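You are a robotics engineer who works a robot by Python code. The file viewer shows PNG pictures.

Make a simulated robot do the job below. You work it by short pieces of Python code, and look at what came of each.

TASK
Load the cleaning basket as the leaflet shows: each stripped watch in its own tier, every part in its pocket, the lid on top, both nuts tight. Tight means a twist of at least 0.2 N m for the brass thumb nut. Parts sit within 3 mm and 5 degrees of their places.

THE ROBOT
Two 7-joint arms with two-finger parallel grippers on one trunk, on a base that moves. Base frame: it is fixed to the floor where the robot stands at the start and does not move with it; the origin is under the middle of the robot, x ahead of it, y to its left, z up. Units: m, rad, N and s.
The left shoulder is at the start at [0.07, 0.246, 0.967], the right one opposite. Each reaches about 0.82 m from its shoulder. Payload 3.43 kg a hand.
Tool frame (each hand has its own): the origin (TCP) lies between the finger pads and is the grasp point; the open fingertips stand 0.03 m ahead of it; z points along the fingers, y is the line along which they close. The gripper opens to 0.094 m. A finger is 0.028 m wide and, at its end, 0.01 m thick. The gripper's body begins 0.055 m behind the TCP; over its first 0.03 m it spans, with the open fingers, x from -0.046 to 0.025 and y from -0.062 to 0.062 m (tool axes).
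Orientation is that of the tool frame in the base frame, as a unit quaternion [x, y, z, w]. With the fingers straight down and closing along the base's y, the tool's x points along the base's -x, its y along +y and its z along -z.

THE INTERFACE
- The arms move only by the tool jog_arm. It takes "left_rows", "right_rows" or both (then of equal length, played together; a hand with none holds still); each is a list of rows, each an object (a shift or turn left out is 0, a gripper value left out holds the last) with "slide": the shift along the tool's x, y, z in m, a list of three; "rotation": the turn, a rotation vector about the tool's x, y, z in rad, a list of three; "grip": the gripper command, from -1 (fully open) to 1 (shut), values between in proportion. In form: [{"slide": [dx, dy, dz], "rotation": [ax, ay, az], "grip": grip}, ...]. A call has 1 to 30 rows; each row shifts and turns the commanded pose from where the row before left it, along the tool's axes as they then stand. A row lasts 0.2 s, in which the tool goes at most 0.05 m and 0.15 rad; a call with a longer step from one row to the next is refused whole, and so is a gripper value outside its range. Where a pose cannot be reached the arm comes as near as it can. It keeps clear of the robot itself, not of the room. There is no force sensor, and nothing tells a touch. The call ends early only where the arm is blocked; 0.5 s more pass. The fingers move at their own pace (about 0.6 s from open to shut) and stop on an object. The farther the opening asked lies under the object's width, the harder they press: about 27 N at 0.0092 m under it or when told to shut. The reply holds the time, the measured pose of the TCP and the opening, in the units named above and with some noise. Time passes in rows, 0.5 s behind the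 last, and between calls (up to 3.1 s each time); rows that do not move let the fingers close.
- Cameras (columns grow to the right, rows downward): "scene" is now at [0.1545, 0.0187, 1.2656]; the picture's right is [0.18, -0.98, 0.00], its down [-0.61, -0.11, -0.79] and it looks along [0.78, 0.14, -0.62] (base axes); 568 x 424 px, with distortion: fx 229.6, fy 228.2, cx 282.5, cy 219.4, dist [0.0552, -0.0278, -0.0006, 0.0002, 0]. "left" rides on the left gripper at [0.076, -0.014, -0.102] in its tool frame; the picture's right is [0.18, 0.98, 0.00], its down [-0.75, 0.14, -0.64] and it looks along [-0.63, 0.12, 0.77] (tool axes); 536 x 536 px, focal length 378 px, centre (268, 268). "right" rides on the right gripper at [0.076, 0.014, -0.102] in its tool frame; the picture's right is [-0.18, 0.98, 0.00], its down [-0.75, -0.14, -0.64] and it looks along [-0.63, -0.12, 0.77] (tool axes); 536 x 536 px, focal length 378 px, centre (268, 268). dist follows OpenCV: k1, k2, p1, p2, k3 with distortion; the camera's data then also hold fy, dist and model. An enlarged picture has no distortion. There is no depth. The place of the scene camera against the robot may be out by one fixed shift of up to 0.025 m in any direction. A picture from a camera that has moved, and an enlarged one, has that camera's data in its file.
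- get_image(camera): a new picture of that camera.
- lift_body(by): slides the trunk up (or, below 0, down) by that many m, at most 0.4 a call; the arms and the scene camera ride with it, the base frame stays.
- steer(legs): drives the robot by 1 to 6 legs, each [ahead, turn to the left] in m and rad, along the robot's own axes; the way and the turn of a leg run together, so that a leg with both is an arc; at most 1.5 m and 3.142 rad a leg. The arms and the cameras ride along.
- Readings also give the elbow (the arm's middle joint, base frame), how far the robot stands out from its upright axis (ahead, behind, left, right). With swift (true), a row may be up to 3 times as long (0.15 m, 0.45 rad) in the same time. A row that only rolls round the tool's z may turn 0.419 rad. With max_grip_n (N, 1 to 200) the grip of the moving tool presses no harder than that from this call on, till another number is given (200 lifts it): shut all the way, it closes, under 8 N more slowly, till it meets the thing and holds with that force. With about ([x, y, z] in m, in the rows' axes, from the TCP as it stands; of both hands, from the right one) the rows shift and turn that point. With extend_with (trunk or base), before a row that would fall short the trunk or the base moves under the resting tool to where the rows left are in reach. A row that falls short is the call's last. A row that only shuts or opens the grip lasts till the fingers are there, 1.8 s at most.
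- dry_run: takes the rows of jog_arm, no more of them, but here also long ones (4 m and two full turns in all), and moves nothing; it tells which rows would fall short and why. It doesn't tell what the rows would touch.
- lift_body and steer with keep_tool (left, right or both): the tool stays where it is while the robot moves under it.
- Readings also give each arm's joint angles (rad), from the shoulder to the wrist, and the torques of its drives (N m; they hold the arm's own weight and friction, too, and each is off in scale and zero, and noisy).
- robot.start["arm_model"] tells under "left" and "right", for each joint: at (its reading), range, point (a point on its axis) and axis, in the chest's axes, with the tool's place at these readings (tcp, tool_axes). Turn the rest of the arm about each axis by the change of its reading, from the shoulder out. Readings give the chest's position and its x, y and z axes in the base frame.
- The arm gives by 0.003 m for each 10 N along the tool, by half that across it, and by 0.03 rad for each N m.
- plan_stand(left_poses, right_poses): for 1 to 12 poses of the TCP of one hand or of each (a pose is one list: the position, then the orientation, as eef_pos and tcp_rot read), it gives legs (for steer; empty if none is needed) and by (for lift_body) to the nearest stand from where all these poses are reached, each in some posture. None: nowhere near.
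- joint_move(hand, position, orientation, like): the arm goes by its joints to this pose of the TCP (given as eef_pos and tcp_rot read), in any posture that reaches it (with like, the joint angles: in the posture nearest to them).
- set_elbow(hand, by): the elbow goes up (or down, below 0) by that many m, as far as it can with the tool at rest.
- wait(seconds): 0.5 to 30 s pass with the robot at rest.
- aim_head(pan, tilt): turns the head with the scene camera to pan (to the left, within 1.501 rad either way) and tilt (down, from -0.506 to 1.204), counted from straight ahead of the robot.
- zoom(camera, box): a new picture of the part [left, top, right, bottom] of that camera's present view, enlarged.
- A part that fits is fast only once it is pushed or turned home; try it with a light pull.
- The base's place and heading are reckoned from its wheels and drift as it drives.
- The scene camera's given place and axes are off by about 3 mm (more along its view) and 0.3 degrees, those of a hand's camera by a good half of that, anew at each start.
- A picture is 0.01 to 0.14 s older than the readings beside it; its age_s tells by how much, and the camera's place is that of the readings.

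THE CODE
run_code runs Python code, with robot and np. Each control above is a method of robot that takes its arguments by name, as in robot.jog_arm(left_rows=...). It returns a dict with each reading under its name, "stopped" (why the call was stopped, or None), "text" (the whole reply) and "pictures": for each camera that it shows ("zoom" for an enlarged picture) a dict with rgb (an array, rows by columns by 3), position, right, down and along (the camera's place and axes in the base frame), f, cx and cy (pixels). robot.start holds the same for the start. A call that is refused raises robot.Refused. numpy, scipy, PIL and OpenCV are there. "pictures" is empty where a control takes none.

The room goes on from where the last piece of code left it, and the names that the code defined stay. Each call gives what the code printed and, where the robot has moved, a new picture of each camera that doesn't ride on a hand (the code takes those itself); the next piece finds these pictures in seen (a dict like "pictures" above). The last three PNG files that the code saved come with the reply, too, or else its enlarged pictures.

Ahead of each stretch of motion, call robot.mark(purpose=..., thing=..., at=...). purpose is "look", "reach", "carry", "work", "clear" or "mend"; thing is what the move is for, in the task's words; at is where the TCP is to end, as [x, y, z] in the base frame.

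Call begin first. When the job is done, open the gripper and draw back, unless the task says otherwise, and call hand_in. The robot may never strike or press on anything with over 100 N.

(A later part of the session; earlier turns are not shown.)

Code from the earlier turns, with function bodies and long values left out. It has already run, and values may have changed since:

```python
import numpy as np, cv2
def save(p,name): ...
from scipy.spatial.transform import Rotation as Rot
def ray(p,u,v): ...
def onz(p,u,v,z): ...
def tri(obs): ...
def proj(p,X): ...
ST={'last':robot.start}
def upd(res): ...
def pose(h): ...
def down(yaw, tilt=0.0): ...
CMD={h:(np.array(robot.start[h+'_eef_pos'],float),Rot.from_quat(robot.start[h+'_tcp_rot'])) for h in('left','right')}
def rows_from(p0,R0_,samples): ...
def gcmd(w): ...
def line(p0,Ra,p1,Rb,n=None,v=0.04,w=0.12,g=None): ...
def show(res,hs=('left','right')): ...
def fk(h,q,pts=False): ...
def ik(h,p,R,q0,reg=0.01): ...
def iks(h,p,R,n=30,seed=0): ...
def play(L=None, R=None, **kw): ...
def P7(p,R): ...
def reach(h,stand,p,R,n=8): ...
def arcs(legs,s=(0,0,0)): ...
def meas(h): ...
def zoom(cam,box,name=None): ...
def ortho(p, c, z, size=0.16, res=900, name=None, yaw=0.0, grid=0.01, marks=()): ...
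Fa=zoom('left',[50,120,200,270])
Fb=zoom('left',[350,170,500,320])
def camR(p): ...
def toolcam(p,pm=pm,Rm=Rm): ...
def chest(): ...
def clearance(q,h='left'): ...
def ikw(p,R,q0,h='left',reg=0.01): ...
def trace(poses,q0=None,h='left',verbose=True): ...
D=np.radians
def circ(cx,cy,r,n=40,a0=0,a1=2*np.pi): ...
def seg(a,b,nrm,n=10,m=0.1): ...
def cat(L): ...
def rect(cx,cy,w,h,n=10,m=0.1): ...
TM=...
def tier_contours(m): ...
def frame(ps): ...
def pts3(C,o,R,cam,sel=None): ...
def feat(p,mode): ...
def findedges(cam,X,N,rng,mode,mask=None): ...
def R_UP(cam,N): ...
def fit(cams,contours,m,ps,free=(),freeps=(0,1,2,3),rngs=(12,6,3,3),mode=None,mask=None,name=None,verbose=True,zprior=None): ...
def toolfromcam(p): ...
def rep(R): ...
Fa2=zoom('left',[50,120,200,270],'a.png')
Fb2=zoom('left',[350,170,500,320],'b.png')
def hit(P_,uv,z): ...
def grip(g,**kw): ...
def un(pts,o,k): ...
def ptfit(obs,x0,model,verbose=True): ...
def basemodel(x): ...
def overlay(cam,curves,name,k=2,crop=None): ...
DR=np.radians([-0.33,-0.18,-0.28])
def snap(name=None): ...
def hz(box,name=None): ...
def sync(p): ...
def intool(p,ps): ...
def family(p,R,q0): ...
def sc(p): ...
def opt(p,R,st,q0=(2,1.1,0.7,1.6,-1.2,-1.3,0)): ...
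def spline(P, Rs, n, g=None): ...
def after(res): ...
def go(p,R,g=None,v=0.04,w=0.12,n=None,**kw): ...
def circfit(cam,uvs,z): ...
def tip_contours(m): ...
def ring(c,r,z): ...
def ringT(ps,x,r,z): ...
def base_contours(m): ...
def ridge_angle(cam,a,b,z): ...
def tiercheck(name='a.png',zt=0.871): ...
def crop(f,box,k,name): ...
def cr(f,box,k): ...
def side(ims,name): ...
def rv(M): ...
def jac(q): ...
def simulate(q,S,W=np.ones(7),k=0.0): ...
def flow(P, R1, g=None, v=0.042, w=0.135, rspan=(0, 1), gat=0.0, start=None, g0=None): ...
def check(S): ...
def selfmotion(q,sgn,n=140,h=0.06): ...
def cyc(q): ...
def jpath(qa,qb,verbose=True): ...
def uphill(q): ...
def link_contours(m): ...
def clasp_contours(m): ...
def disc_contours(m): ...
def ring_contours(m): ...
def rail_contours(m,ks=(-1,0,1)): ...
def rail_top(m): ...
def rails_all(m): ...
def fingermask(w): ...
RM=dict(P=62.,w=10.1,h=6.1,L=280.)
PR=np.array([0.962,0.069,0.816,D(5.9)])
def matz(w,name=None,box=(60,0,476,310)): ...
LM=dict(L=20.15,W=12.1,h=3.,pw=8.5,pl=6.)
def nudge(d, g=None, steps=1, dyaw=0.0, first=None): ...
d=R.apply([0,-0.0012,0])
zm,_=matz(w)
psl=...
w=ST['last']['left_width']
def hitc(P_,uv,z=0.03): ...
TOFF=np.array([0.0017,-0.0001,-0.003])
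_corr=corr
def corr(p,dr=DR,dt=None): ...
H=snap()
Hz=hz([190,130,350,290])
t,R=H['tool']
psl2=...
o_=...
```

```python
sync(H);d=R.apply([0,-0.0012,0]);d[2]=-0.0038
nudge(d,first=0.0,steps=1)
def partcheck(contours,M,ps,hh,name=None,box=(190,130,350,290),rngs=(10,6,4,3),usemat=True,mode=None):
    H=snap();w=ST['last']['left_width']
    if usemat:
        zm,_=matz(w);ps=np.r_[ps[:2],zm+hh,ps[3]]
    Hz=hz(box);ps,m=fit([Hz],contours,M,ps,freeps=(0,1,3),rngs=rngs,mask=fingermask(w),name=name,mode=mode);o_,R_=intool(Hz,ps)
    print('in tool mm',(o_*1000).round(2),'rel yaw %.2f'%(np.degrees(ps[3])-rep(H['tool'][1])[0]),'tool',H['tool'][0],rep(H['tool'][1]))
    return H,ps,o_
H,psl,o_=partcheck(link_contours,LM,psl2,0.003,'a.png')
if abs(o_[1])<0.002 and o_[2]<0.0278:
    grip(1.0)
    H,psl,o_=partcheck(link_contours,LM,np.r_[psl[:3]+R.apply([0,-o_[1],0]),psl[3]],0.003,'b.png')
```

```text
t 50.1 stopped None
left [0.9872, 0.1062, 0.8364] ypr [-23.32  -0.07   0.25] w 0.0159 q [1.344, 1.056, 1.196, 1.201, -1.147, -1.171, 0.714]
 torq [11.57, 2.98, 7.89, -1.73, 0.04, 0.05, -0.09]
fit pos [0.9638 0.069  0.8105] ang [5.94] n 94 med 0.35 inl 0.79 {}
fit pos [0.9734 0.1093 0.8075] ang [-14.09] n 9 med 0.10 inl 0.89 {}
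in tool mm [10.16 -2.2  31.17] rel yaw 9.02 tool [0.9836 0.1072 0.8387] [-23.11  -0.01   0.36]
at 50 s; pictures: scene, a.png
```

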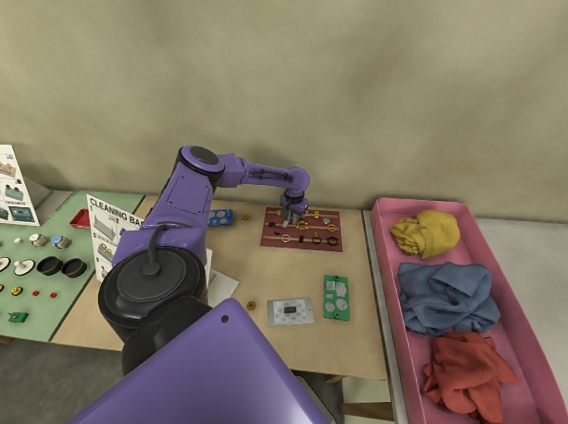

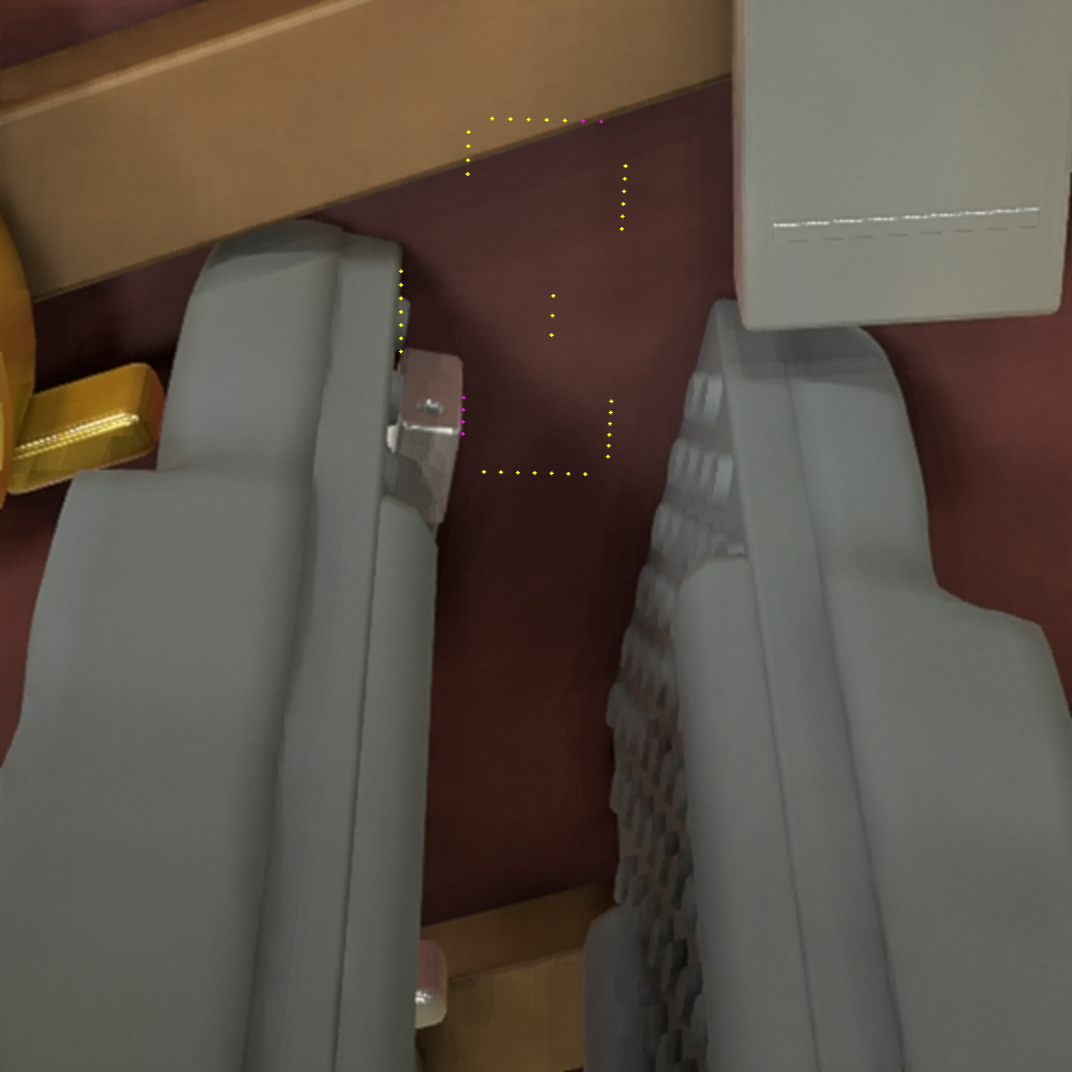

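```python
Hf=hz([215,150,305,240],'a.png');zoom('scene',[250,180,344,250],'b.png')
t,R=Hf['tool']
def tray(P_,uv):
    t,R=P_['tool'];o_,d_=ray(P_,*uv);return R.inv().apply(o_-t),R.inv().apply(d_)
print(t,ST['last']['left_width'])
```

```text
[0.9836 0.1072 0.8387] 0.0159
at 50 s; pictures: a.png, b.png
```

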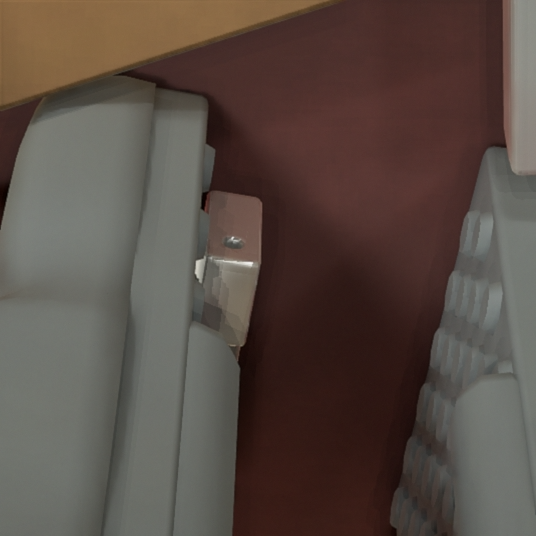

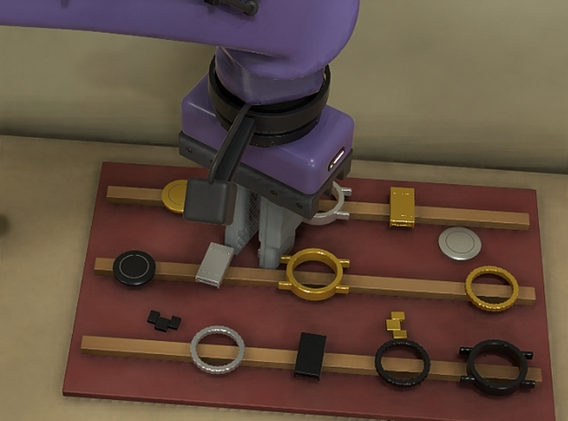

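```python
robot.mark(purpose='mend',thing='silver link',at=[0.986,0.112,0.848])
sync(Hf);p,R=CMD['left'];ey=R.apply([0,1,0]);ey[2]=0
up=np.array([0,0,0.0092])
res=play([(p+up*0.5+ey*0.0002,R,None),(p+up+ey*0.0005,R,None),(p+up+ey*0.003,R,None),(p+up+ey*0.0055,R,None)]);show(res,('left',))
H=snap('a.png');Hz=hz([190,130,350,290],'b.png');print(H['tool'][0])
```

```text
t 51.3 stopped None
left [0.9898, 0.1114, 0.8443] ypr [-23.32  -0.07   0.25] w 0.0159 q [1.365, 1.077, 1.19, 1.216, -1.14, -1.19, 0.714]
[0.9867 0.111  0.8469]
at 51 s; pictures: scene, a.png, b.png
```

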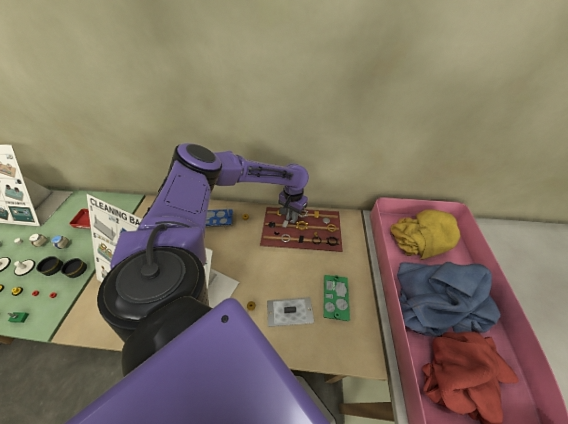

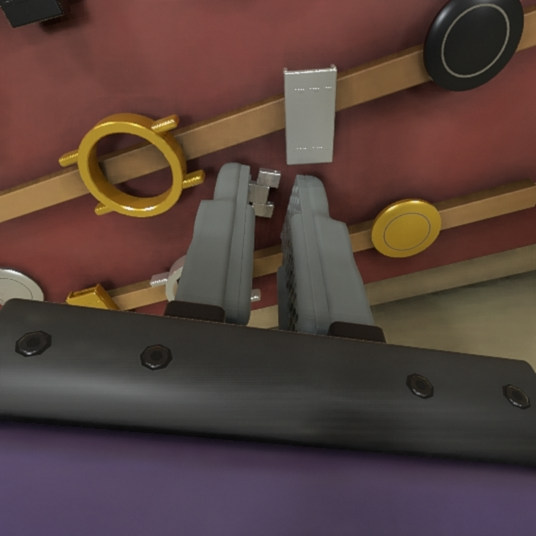

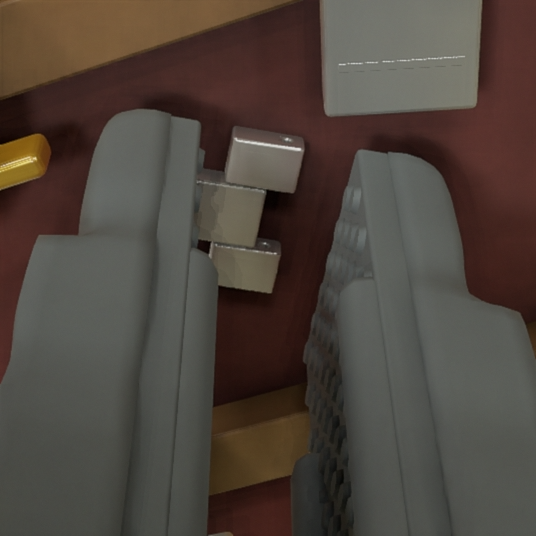

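```python
def matz(w,name=None,box=(60,0,476,310)):
    Hw=hz(box);mk=fingermask(w)
    pr,_=fit([Hw],rails_all,RM,PR,freeps=(0,3),rngs=(10,6),mask=mk,verbose=False)
    pr,_=fit([Hw],rails_all,RM,pr,freeps=(0,2,3),rngs=(4,3,2),mask=mk,name=name,zprior=(0.8157,0.002));return pr[2]-0.006,Hw
t,R=H['tool'];c=onz(Hz,246,210,0.8127)
H,psl,o_=partcheck(link_contours,LM,np.r_[c,D(-23)],0.003,'a.png',rngs=(14,10,6,4,3))
print('lug',R.inv().apply(onz(Hz,50,160,0.821)-t))
```

```text
fit pos [0.9616 0.069  0.8142] ang [5.98] n 172 med 0.33 inl 0.88 {}
fit pos [0.986  0.1091 0.8112] ang [-22.74] n 35 med 0.24 inl 0.91 {}
in tool mm [-0.06 -2.18 35.72] rel yaw 0.34 tool [0.9867 0.111  0.8469] [-23.08  -0.09   0.37]
lug [ 0.0084 -0.0242  0.0257]
at 51 s; pictures: a.png
```

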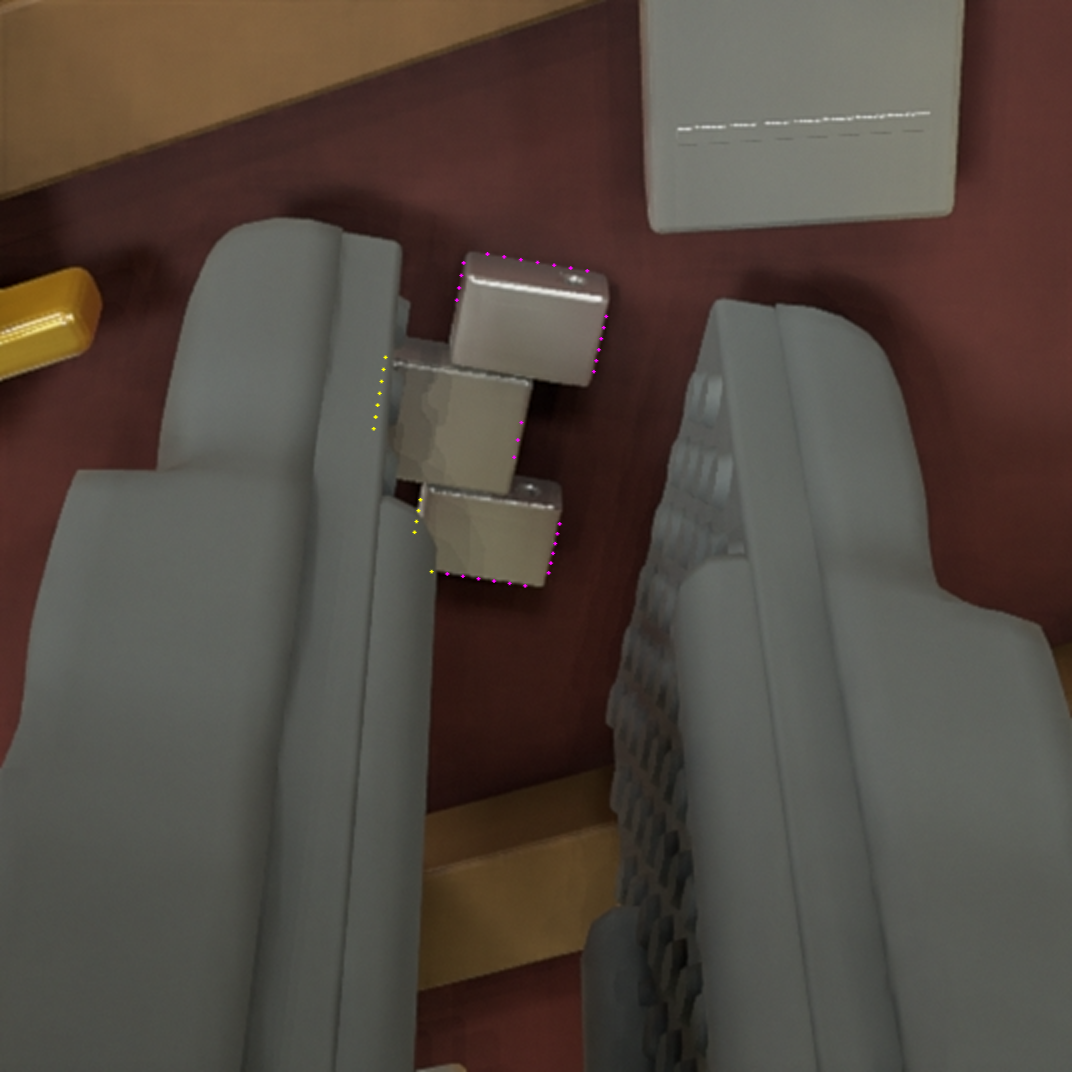

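```python
def tomove(H,o_,want,dz=None):
    # base-axes shift that brings the thing from o_ to want (tool axes); level in xy
    t,R=H['tool'];d=R.apply(np.array(o_)-np.array(want));return d
sync(H);nudge(tomove(H,o_,[0,-0.0003,0.032]),g=gcmd(0.019),steps=2)
H,psl,o_=partcheck(link_contours,LM,psl,0.003,'a.png')
if abs(o_[1])<0.0015:
    sync(H);nudge(tomove(H,o_,[o_[0],o_[1]*0.5,0.0266]),steps=1)
    H,psl,o_=partcheck(link_contours,LM,psl,0.003,'b.png')
    if abs(o_[1])<0.0025 and o_[2]<0.028:
        grip(1.0)
        H,psl,o_=partcheck(link_contours,LM,np.r_[psl[:3]+R.apply([0,-o_[1],0]),psl[3]],0.003,'c.png')
```

```text
t 52.1 stopped None
left [0.9876, 0.111, 0.8411] ypr [-23.18  -0.07   0.25] w 0.0188 q [1.36, 1.072, 1.187, 1.215, -1.143, -1.18, 0.712]
 torq [11.37, 2.12, 7.77, -2.1, -0.03, 0.05, 0.01]
fit pos [0.9611 0.069  0.8147] ang [5.93] n 164 med 0.31 inl 0.90 {}
fit pos [0.9857 0.1085 0.8117] ang [-22.93] n 40 med 0.27 inl 0.82 {}
in tool mm [-1.38 -1.46 32.11] rel yaw 0.18 tool [0.9849 0.1102 0.8438] [-23.11  -0.08   0.36]
t 52.7 stopped None
left [0.9881, 0.1101, 0.8358] ypr [-23.32   0.05   0.22] w 0.0188 q [1.349, 1.059, 1.185, 1.197, -1.14, -1.168, 0.703]
 torq [11.43, 2.97, 7.45, -1.42, -0.02, 0.1, -0.01]
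fit pos [0.9607 0.069  0.8156] ang [5.9] n 158 med 0.25 inl 0.91 {}
fit pos [0.9852 0.108  0.8126] ang [-23.07] n 47 med 0.35 inl 0.91 {}
in tool mm [-0.85 -0.65 26.89] rel yaw 0.12 tool [0.9846 0.1088 0.8395] [-23.19   0.04   0.32]
t 53.2 stopped None
left [0.9882, 0.1101, 0.8358] ypr [-23.32   0.05   0.22] w 0.0112 q [1.349, 1.058, 1.185, 1.196, -1.138, -1.168, 0.702]
fit pos [0.9608 0.069  0.8156] ang [5.91] n 148 med 0.22 inl 0.93 {}
fit pos [0.9858 0.1087 0.8126] ang [-21.07] n 21 med 0.42 inl 0.81 {}
in tool mm [-1.    0.18 26.91] rel yaw 2.12 tool [0.9848 0.1088 0.8395] [-23.19   0.03   0.31]
at 53 s; pictures: scene, a.png, b.png, c.png
```

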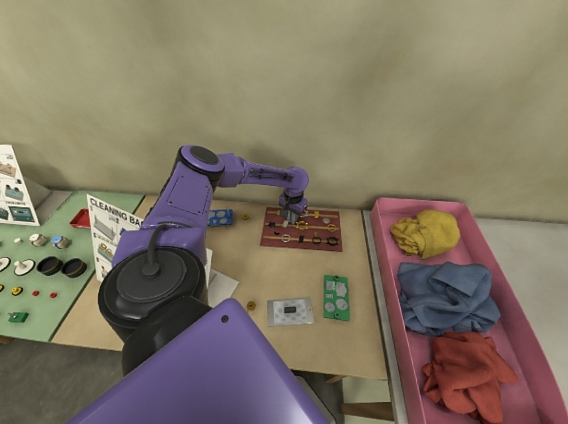

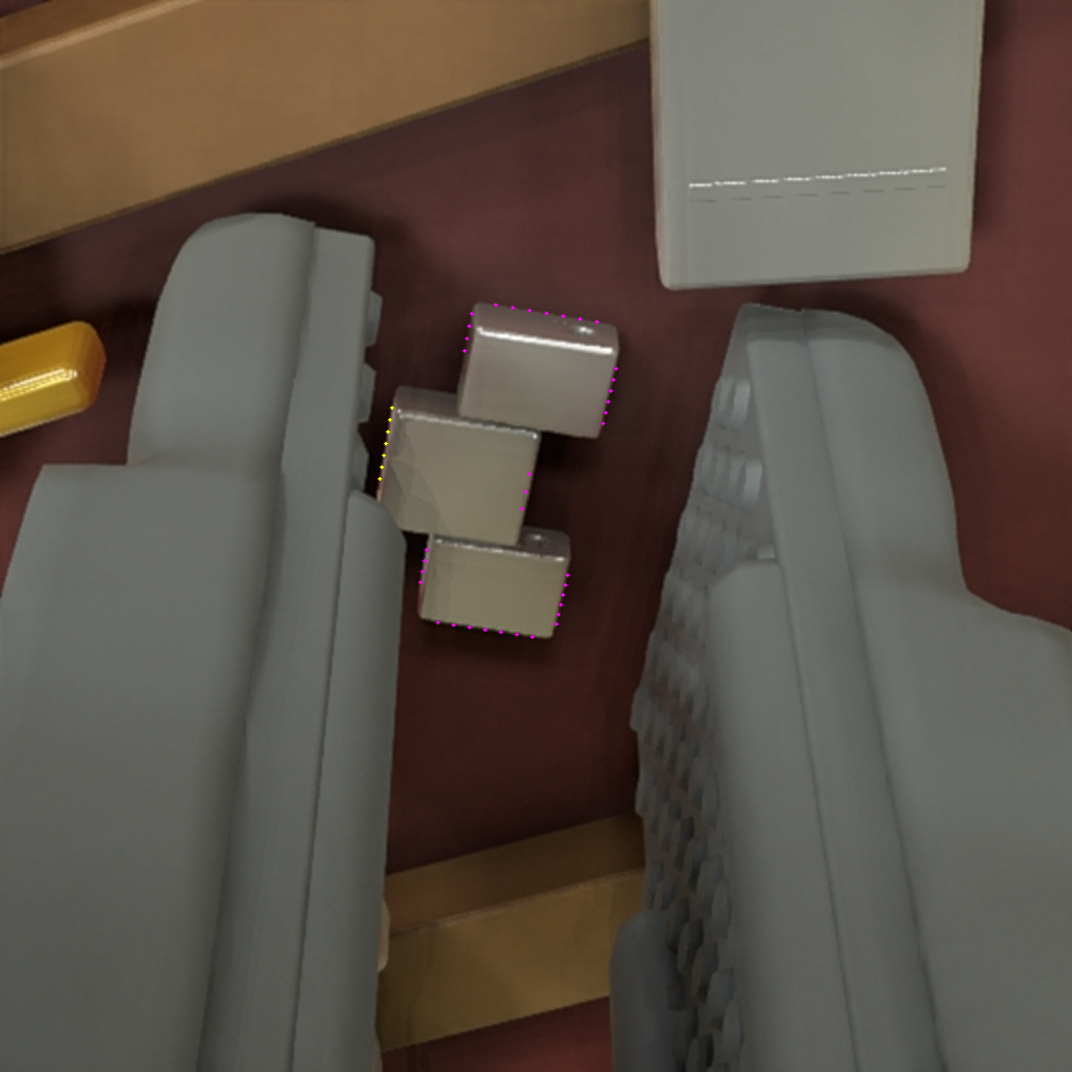

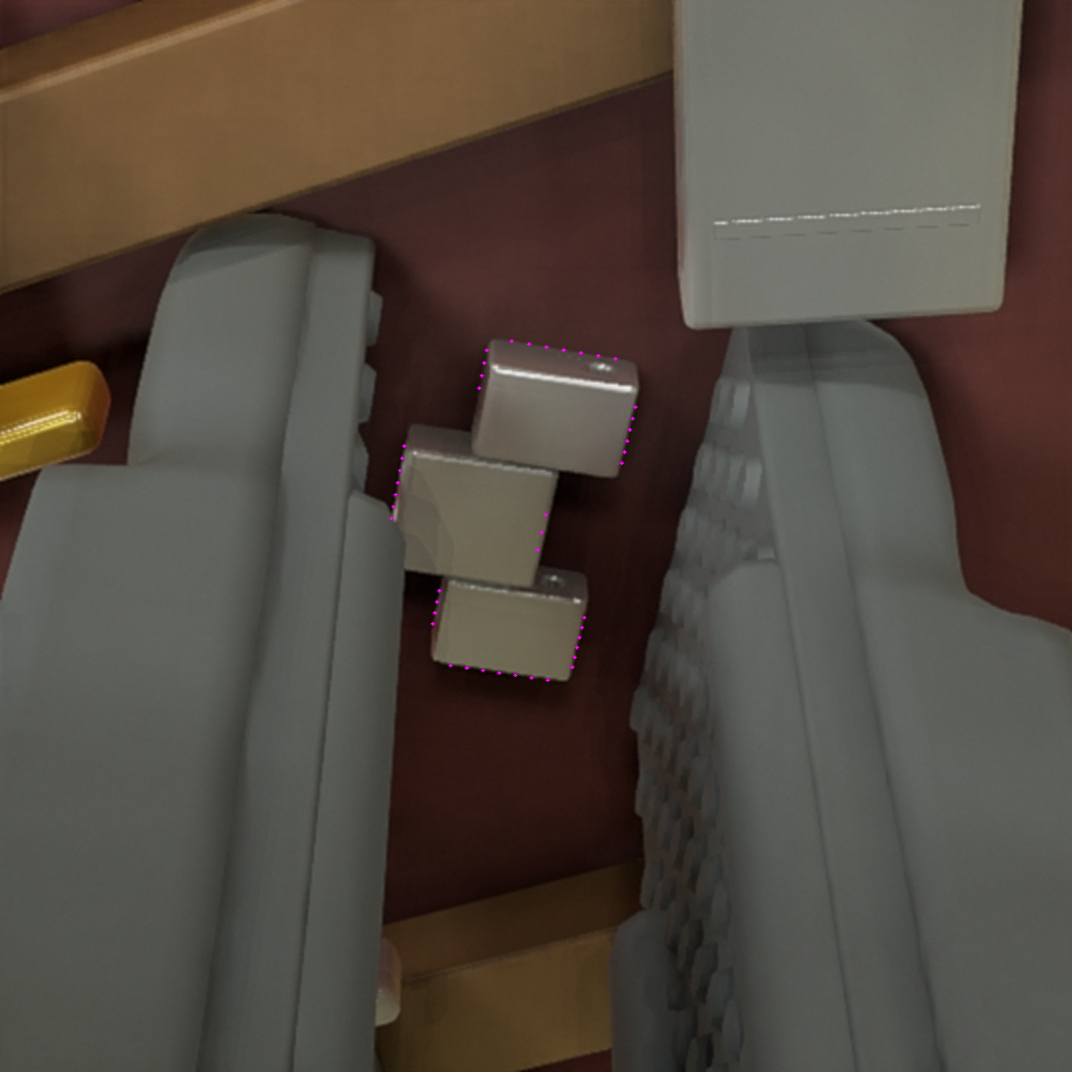

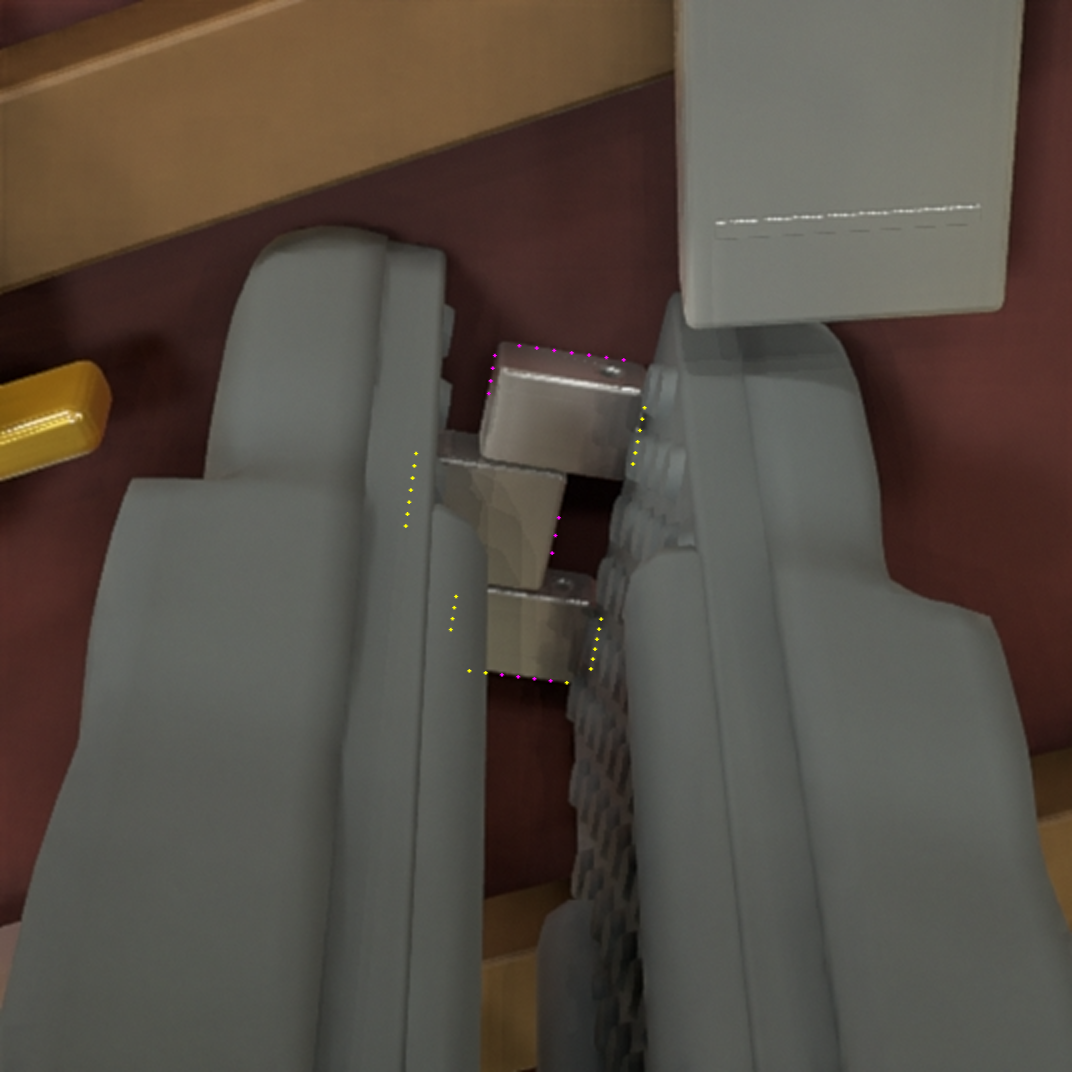

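```python
POCK=dict(case=(-25,15),bezel=(22,16),back=(36,-19.5),clasp=(-33,-22),link=(2,-21))
ORDER=['case','bezel','back','clasp','link']
FILLED=[]
def tier_c(m):
    C=tier_contours(m);return [C[0]]+[C[i+1] for i,k in enumerate(ORDER) if k not in FILLED]
def pocket(ps,k):
    o,Ro=frame(ps);return o+Ro@np.r_[np.array(POCK[k])/1000,0]
TP=np.array([0.9411,0.4158,0.8192,D(14.35)])
def heldmask(w,pin,rad):
    fm=fingermask(w)
    def f(cam,X):
        ok=fm(cam,X)
        if pin is None: return ok
        t,R=cam['tool'];o_=R.inv().apply(cam['position']-t);Y=R.inv().apply(X-t)
        for z in(pin[2],pin[2]+rad[2]):
            Q=o_+(Y-o_)*((z-o_[2])/(Y[:,2]-o_[2]))[:,None];ok&=~((abs(Q[:,0]-pin[0])<rad[0]+0.001)&(abs(Q[:,1]-pin[1])<rad[1]+0.001))
        return ok
    return f
def tierlook(k,pin,rad,name=None,first=False,box=(40,0,496,330)):
    global TP
    H=snap();w=ST['last']['left_width'];Hw=hz(box);mk=heldmask(w,pin,rad)
    ps,_=fit([Hw],tier_c,TM,TP,freeps=(0,1,3),rngs=(12,8,5),mask=mk,verbose=False)
    ps,_=fit([Hw],tier_c,TM,ps,rngs=(4,3,2),mask=mk,name=name)
    t,R=H['tool'];pk=pocket(ps,k);o_=R.inv().apply(pk-t)
    part=t+R.apply(pin) if pin is not None else t+R.apply([0,0,0.03])
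    e=pk-part;tipz=(t+R.apply([0,0,0.03]))[2]-ps[2]
    print('pocket-part xy mm',(e[:2]*1000).round(2),'tips over tier %.2f'%(tipz*1000),'tier-tool yaw %.2f'%(np.degrees(ps[3])-rep(R)[0]),'tilt',rep(R)[1:])
    return H,ps,e,tipz
def carry(k,pin,yaw,ang=None,hover=0.012,lift=0.03,ztop=0.92):
    p0,Ra=CMD['left'];R1=down(D(yaw));tg=pocket(TP,k)-R1.apply([pin[0],pin[1],0]);tg[2]=TP[2]+0.03+hover
    mid=(p0+tg)/2;mid[2]=ztop;mid[0]=min(mid[0],0.96);dv=(tg-p0)*[1,1,0];dv/=np.linalg.norm(dv)
    S=flow([p0+[0,0,lift],np.r_[(p0+dv*0.05)[:2],max(p0[2]+lift+0.02,ztop-0.025)],mid,np.r_[(tg-dv*0.025)[:2],ztop],np.r_[tg[:2],ztop-0.018],tg],R1 if ang is None else (R1,D(ang)),rspan=(0.1,0.8))
    return S,tg
sync(H);PIN=np.array([-0.001,0.0,0.0269]);RAD=(0.010,0.006,0.003)
S,tg=carry('link',PIN,14.35)
print(np.array([s[0] for s in S]))
if check(S):
    robot.mark(purpose='carry',thing='silver link',at=[float(tg[0]),float(tg[1]),0.849])
    after(play(S))
    H,ps,e,tipz=tierlook('link',PIN,RAD,'a.png');hz([190,130,350,290],'b.png')
```

```text
[[0.9848 0.1088 0.8571]
 [0.9817 0.1231 0.8829]
 [0.9739 0.1592 0.8955]
 [0.9661 0.1954 0.9081]
 [0.9581 0.2324 0.9176]
 [0.95   0.2705 0.92  ]
 [0.9417 0.3087 0.92  ]
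 [0.9335 0.3469 0.92  ]
 [0.9253 0.3851 0.9199]
 [0.9203 0.4084 0.8944]
 [0.9203 0.4084 0.871 ]
 [0.9203 0.4084 0.8612]]
sim q [ 1.521  1.776  0.997  1.402 -1.133 -1.126  0.797] min clear 0.102 elbow [0.645 0.446 1.24 ] rows 12
every row is in reach
t 56.2 stopped None
left [0.924, 0.4111, 0.8547] ypr [14.7  -0.01  0.11] w 0.0112 q [1.491, 1.737, 0.99, 1.356, -1.1, -1.089, 0.766]
 torq [2.82, 1.07, 7.73, -2.58, -0.02, 0.06, -0.02] elbow [0.6507, 0.4403, 1.2412] leaflet clear [0.24 0.19 0.12 0.1  0.2  0.17]
fit pos [0.9405 0.4122 0.8194] ang [14.13] n 163 med 0.26 inl 0.91 {}
pocket-part xy mm [-2.61 -4.42] tips over tier 10.28 tier-tool yaw -0.47 tilt [-0.08  0.24]
at 56 s; pictures: scene, a.png, b.png
```

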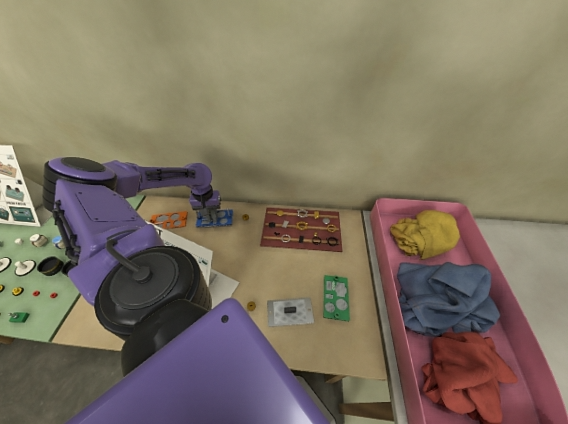

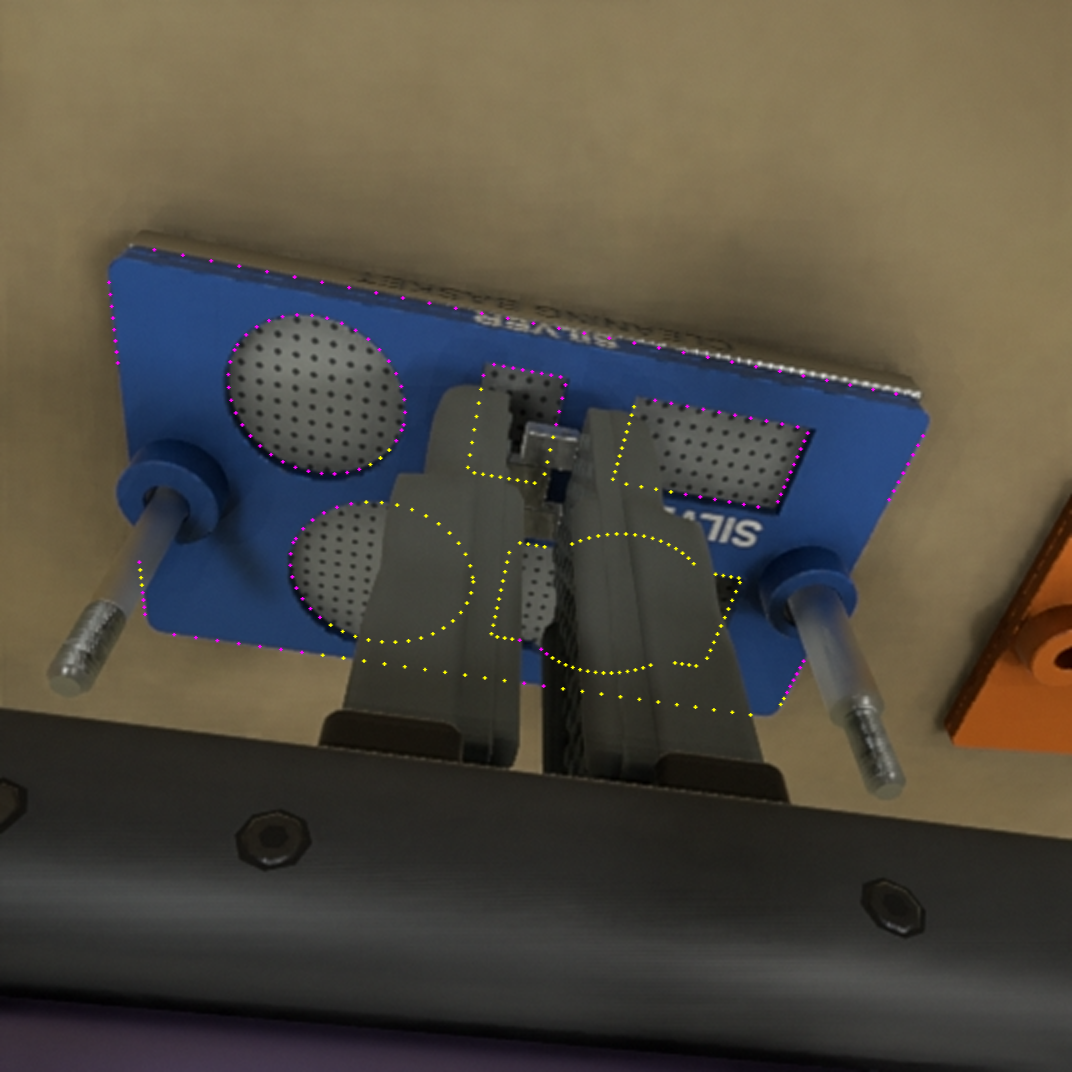

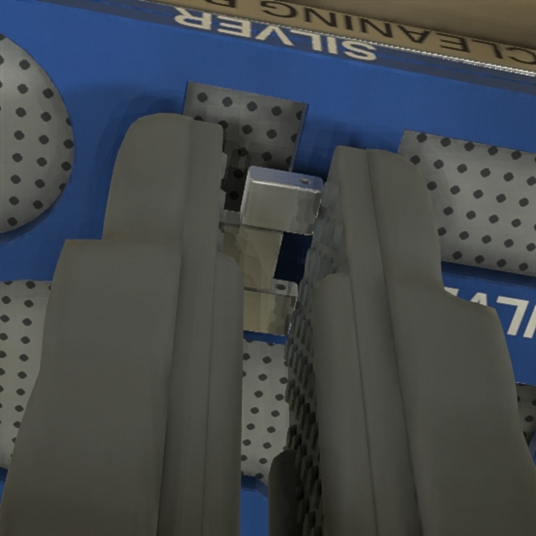

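```python
def corr(p,dr=DR,dt=None): return _corr(p,dr,-TOFF)
TP=np.array([0.9420,0.4130,0.8163,D(14.2)]);PR=np.array([0.9635,0.069,0.8127,D(5.9)]);SOFF=np.array([0.0092,0.0103,-0.0025])
def matz(w,name=None,box=(60,0,476,310)):
    Hw=hz(box);mk=fingermask(w)
    pr,_=fit([Hw],rails_all,RM,PR,freeps=(0,3),rngs=(10,6),mask=mk,verbose=False)
    pr,_=fit([Hw],rails_all,RM,pr,freeps=(0,2,3),rngs=(4,3,2),mask=mk,name=name,zprior=(0.8125,0.002));return pr[2]-0.006,Hw
Hf=hz([225,150,315,240]);t,R=Hf['tool']
def T2W(cam,P): t,R=cam['tool'];return t+R.apply(np.array(P)/1000)
def linkpts(x,y,z):
    P=[]
    for (a0,a1,b0,b1) in((4,10,-2.5,6),(-4,4,-6,2.5),(-10,-4,-2.5,6)):
        P+=[np.c_[rect((a0+a1)/2+x,(b0+b1)/2+y,a1-a0,b1-b0,7,0)[0],np.full(28,z)]]
    P+=[np.c_[np.full(8,10+x),np.linspace(-2.5,6,8)+y,np.full(8,z+3)]]
    return np.vstack(P)
overlay(Hf,[T2W(Hf,linkpts(-1,0,26.9))],'a.png')
overlay(Hf,[T2W(Hf,linkpts(-1,0,28.0))],'b.png')
```

```text
at 56 s; pictures: a.png, b.png
```

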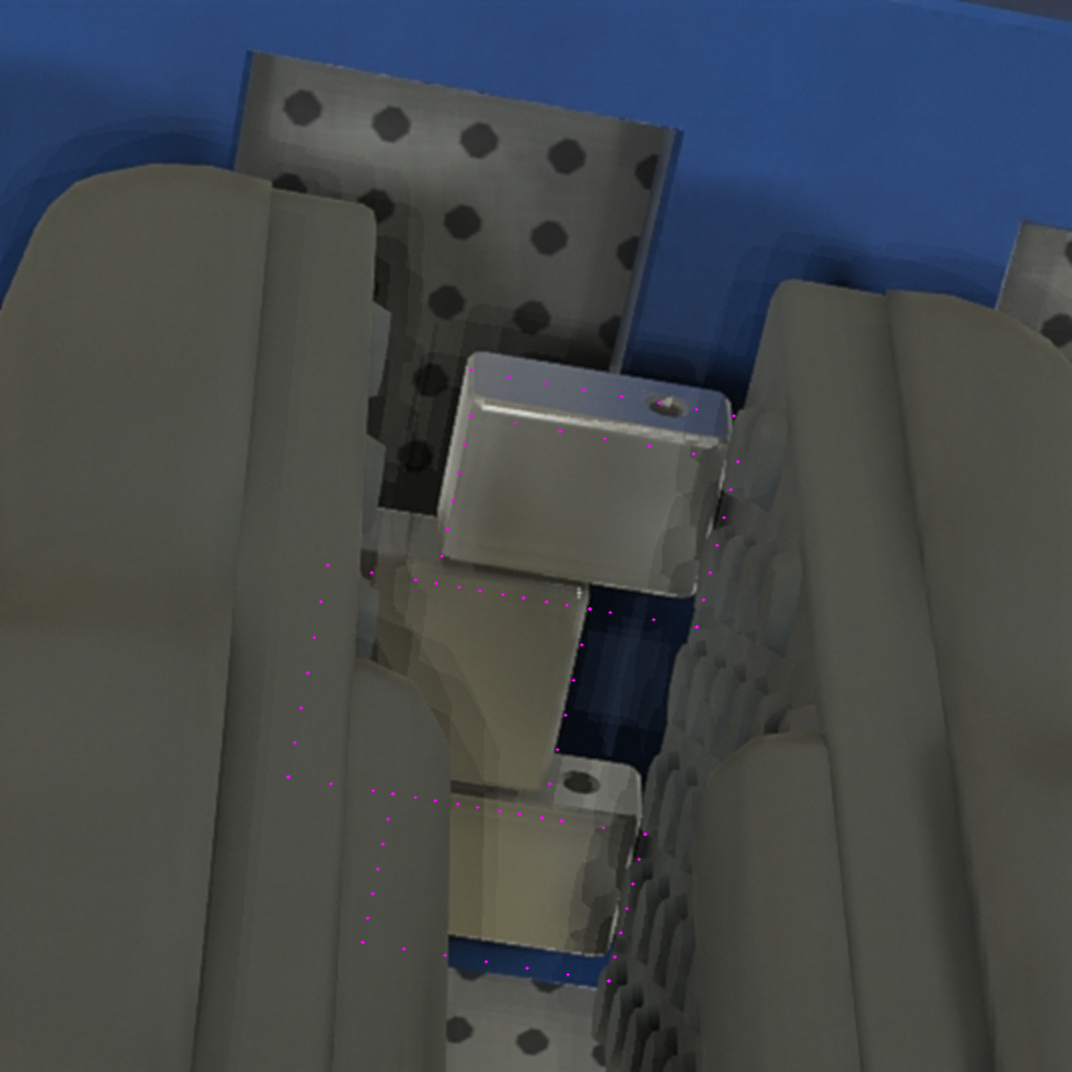

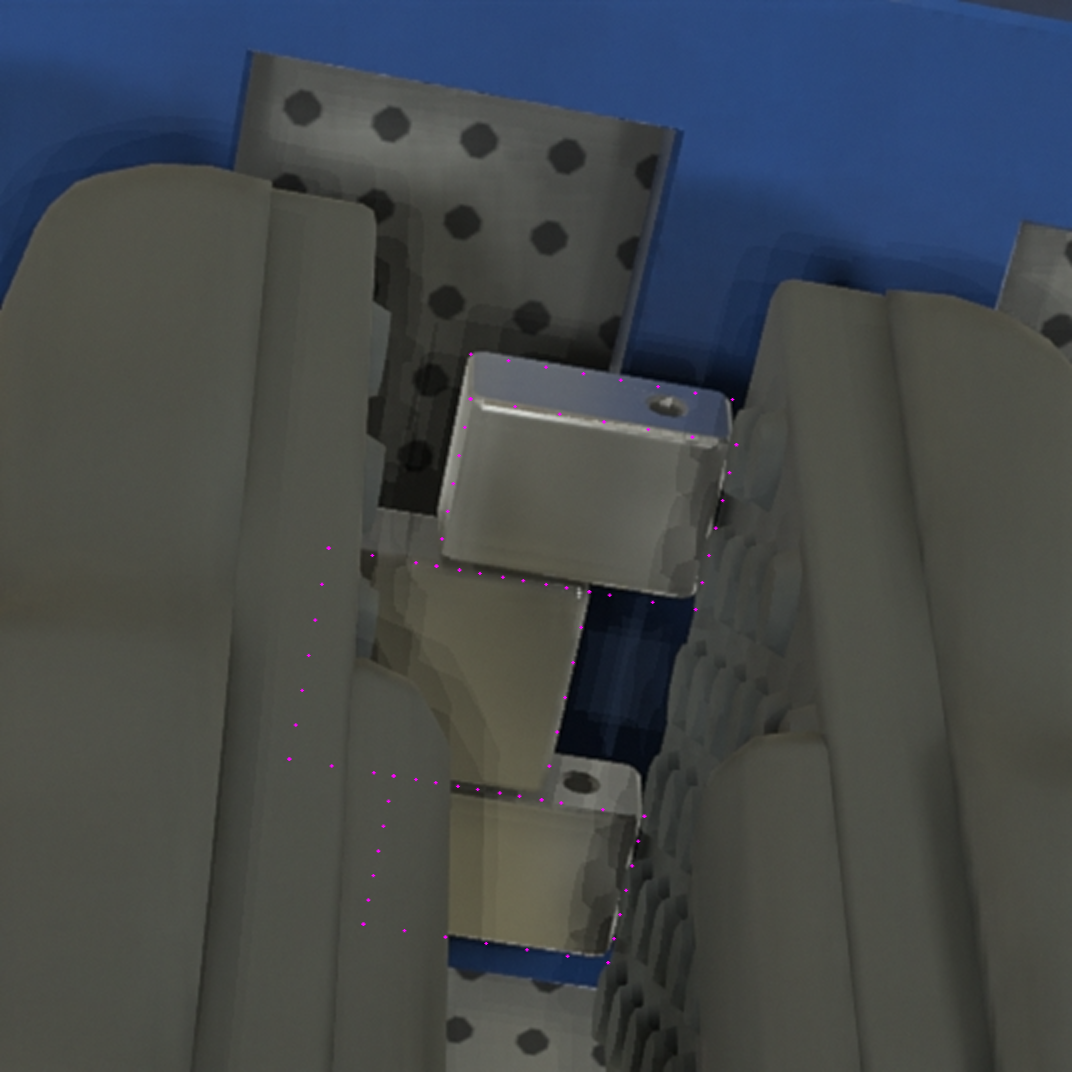

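```python
PIN=np.array([-0.0009,0.0,0.0279])
H,ps,e,tipz=tierlook('link',PIN,RAD);TP=ps
sync(H);nudge([e[0],e[1],0.0025-tipz],first=0.5,steps=1)
H,ps,e,tipz=tierlook('link',PIN,RAD)
def pocketcurve(ps,k,z=0):
    C=tier_contours(TM)[1+ORDER.index(k)];o,Ro=frame(ps);return np.c_[C[0],np.full(len(C[0]),z)]/1000@Ro.T+o
Hf=hz([225,150,315,240]);overlay(Hf,[T2W(Hf,linkpts(*PIN*1000)),pocketcurve(ps,'link')],'a.png')
```

```text
fit pos [0.9421 0.4127 0.8164] ang [14.13] n 165 med 0.26 inl 0.91 {}
pocket-part xy mm [-2.51 -4.4 ] tips over tier 10.29 tier-tool yaw -0.47 tilt [-0.08  0.24]
t 57.0 stopped None
left [0.9212, 0.407, 0.8492] ypr [14.59 -0.01  0.11] w 0.0112 q [1.482, 1.726, 0.972, 1.367, -1.108, -1.058, 0.773]
 torq [3.06, 1.2, 7.57, -2.33, 0.02, 0.06, -0.01]
fit pos [0.9425 0.4134 0.8161] ang [14.06] n 142 med 0.26 inl 0.87 {}
pocket-part xy mm [0.63 0.8 ] tips over tier 2.85 tier-tool yaw -0.44 tilt [-0.13  0.18]
at 57 s; pictures: scene, a.png
```

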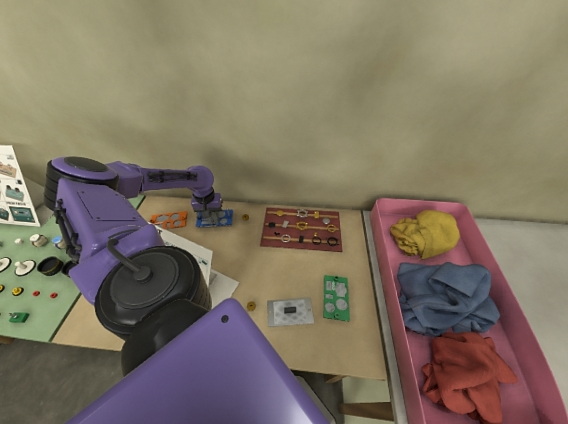

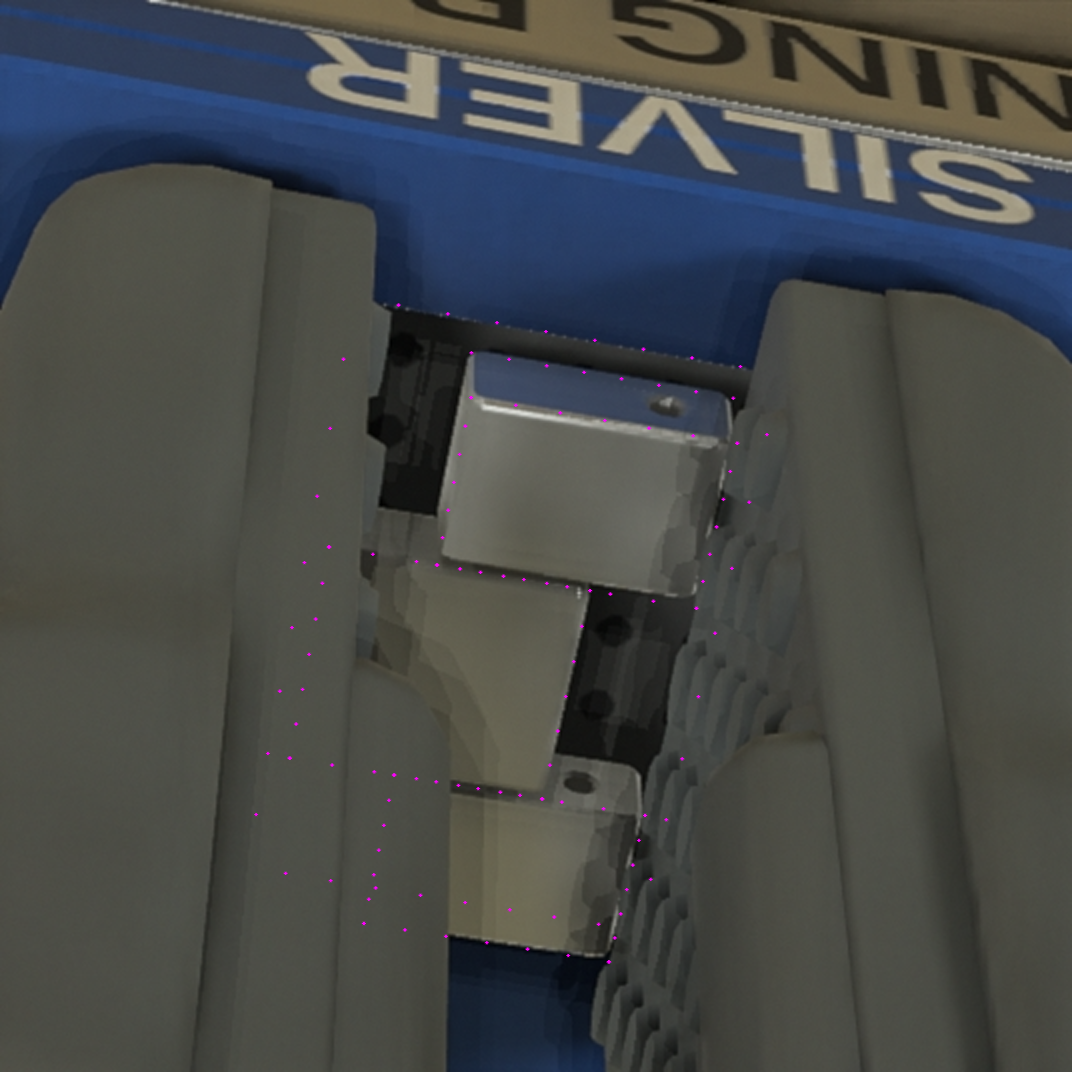

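```python
sync(H);nudge([e[0],e[1],0.0002-tipz],first=0.3,steps=1)
H,ps,e,tipz=tierlook('link',PIN,RAD);TP=ps
Hf=hz([225,150,315,240]);overlay(Hf,[T2W(Hf,linkpts(*PIN*1000)),pocketcurve(ps,'link')],'a.png')
print(H['tool'][1].inv().apply(e)*1000)
```

```text
t 57.7 stopped None
left [0.9214, 0.4066, 0.8461] ypr [14.59 -0.03  0.23] w 0.0112 q [1.48, 1.719, 0.965, 1.36, -1.103, -1.051, 0.768]
 torq [3.14, 1.09, 6.9, -2.36, 0.09, 0.01, -0.06]
fit pos [0.9427 0.4122 0.815 ] ang [14.15] n 135 med 0.28 inl 0.88 {}
pocket-part xy mm [0.64 0.63] tips over tier 0.87 tier-tool yaw -0.42 tilt [-0.17  0.12]
[-0.7713  0.4375  2.973 ]
at 58 s; pictures: scene, a.png
```

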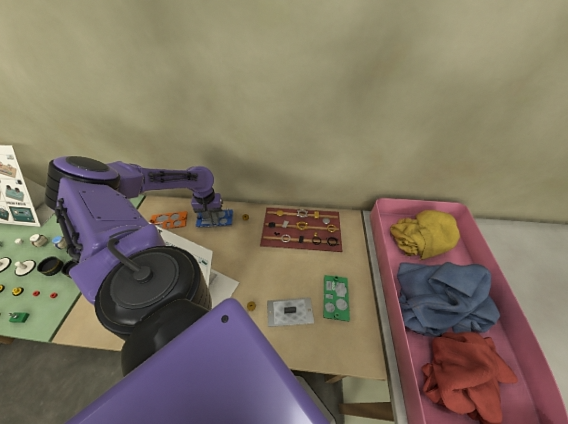

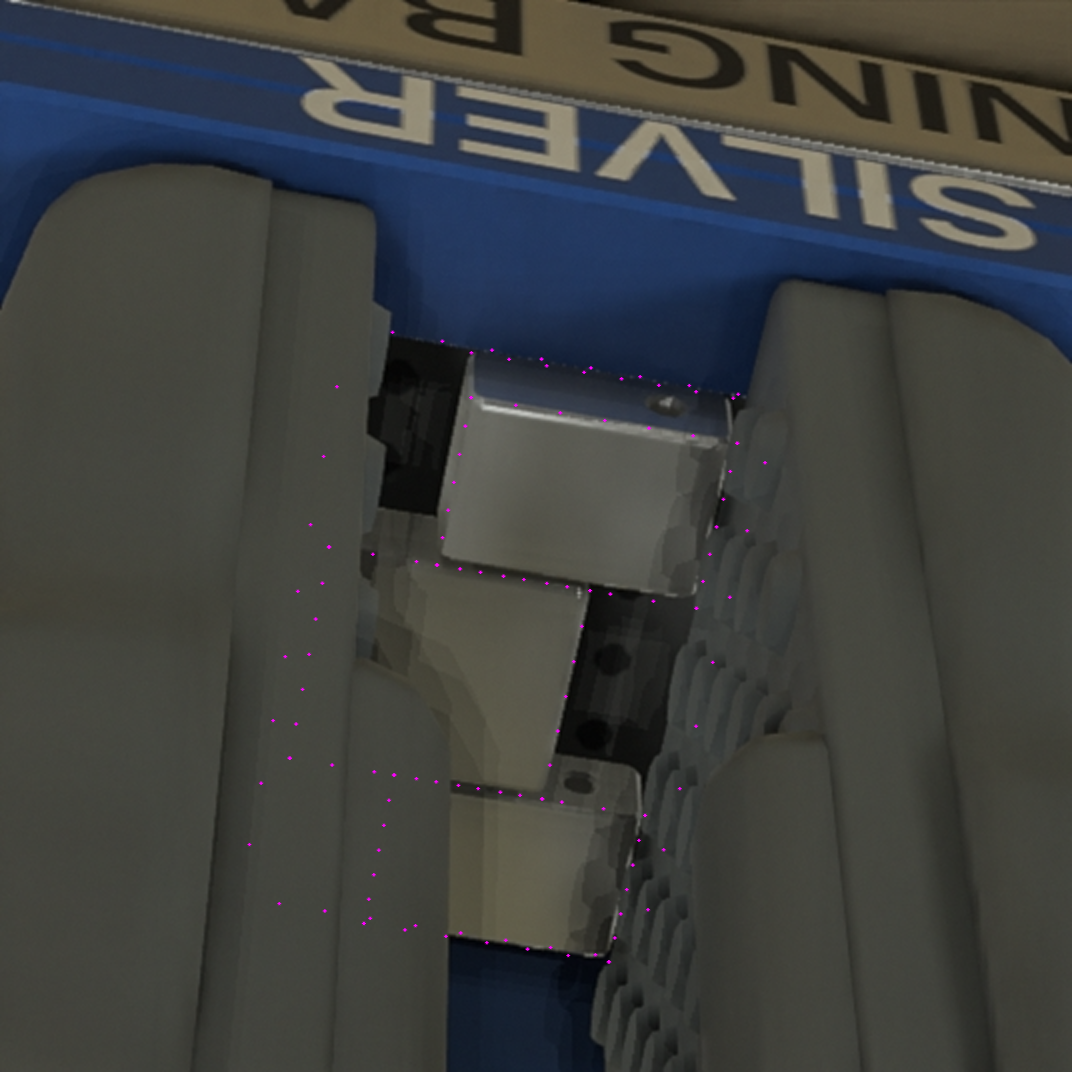

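```python
sync(H);nudge([e[0],e[1],-0.0007],first=0.3,steps=1)
H,ps,e,tipz=tierlook('link',PIN,RAD);TP=ps;et=H['tool'][1].inv().apply(e)*1000;print(et)
Hf=hz([225,150,315,240]);overlay(Hf,[T2W(Hf,linkpts(*PIN*1000)),pocketcurve(ps,'link')],'a.png')
if max(abs(et[:2]))<0.65:
    robot.mark(purpose='clear',thing='silver link',at=[float(x) for x in H['tool'][0]])
    grip(gcmd(0.017))
    Hf=hz([225,150,315,240],'b.png')
```

```text
t 58.3 stopped None
left [0.9213, 0.4066, 0.8461] ypr [14.59 -0.01  0.11] w 0.0112 q [1.48, 1.719, 0.963, 1.36, -1.101, -1.049, 0.766]
 torq [3.09, 1.33, 6.51, -2.4, 0.1, 0.07, 0.03]
fit pos [0.9427 0.4121 0.815 ] ang [14.16] n 138 med 0.28 inl 0.85 {}
pocket-part xy mm [0.74 0.61] tips over tier 0.89 tier-tool yaw -0.41 tilt [-0.17  0.09]
[-0.8605  0.3989  2.9979]
at 58 s; pictures: scene, a.png
```

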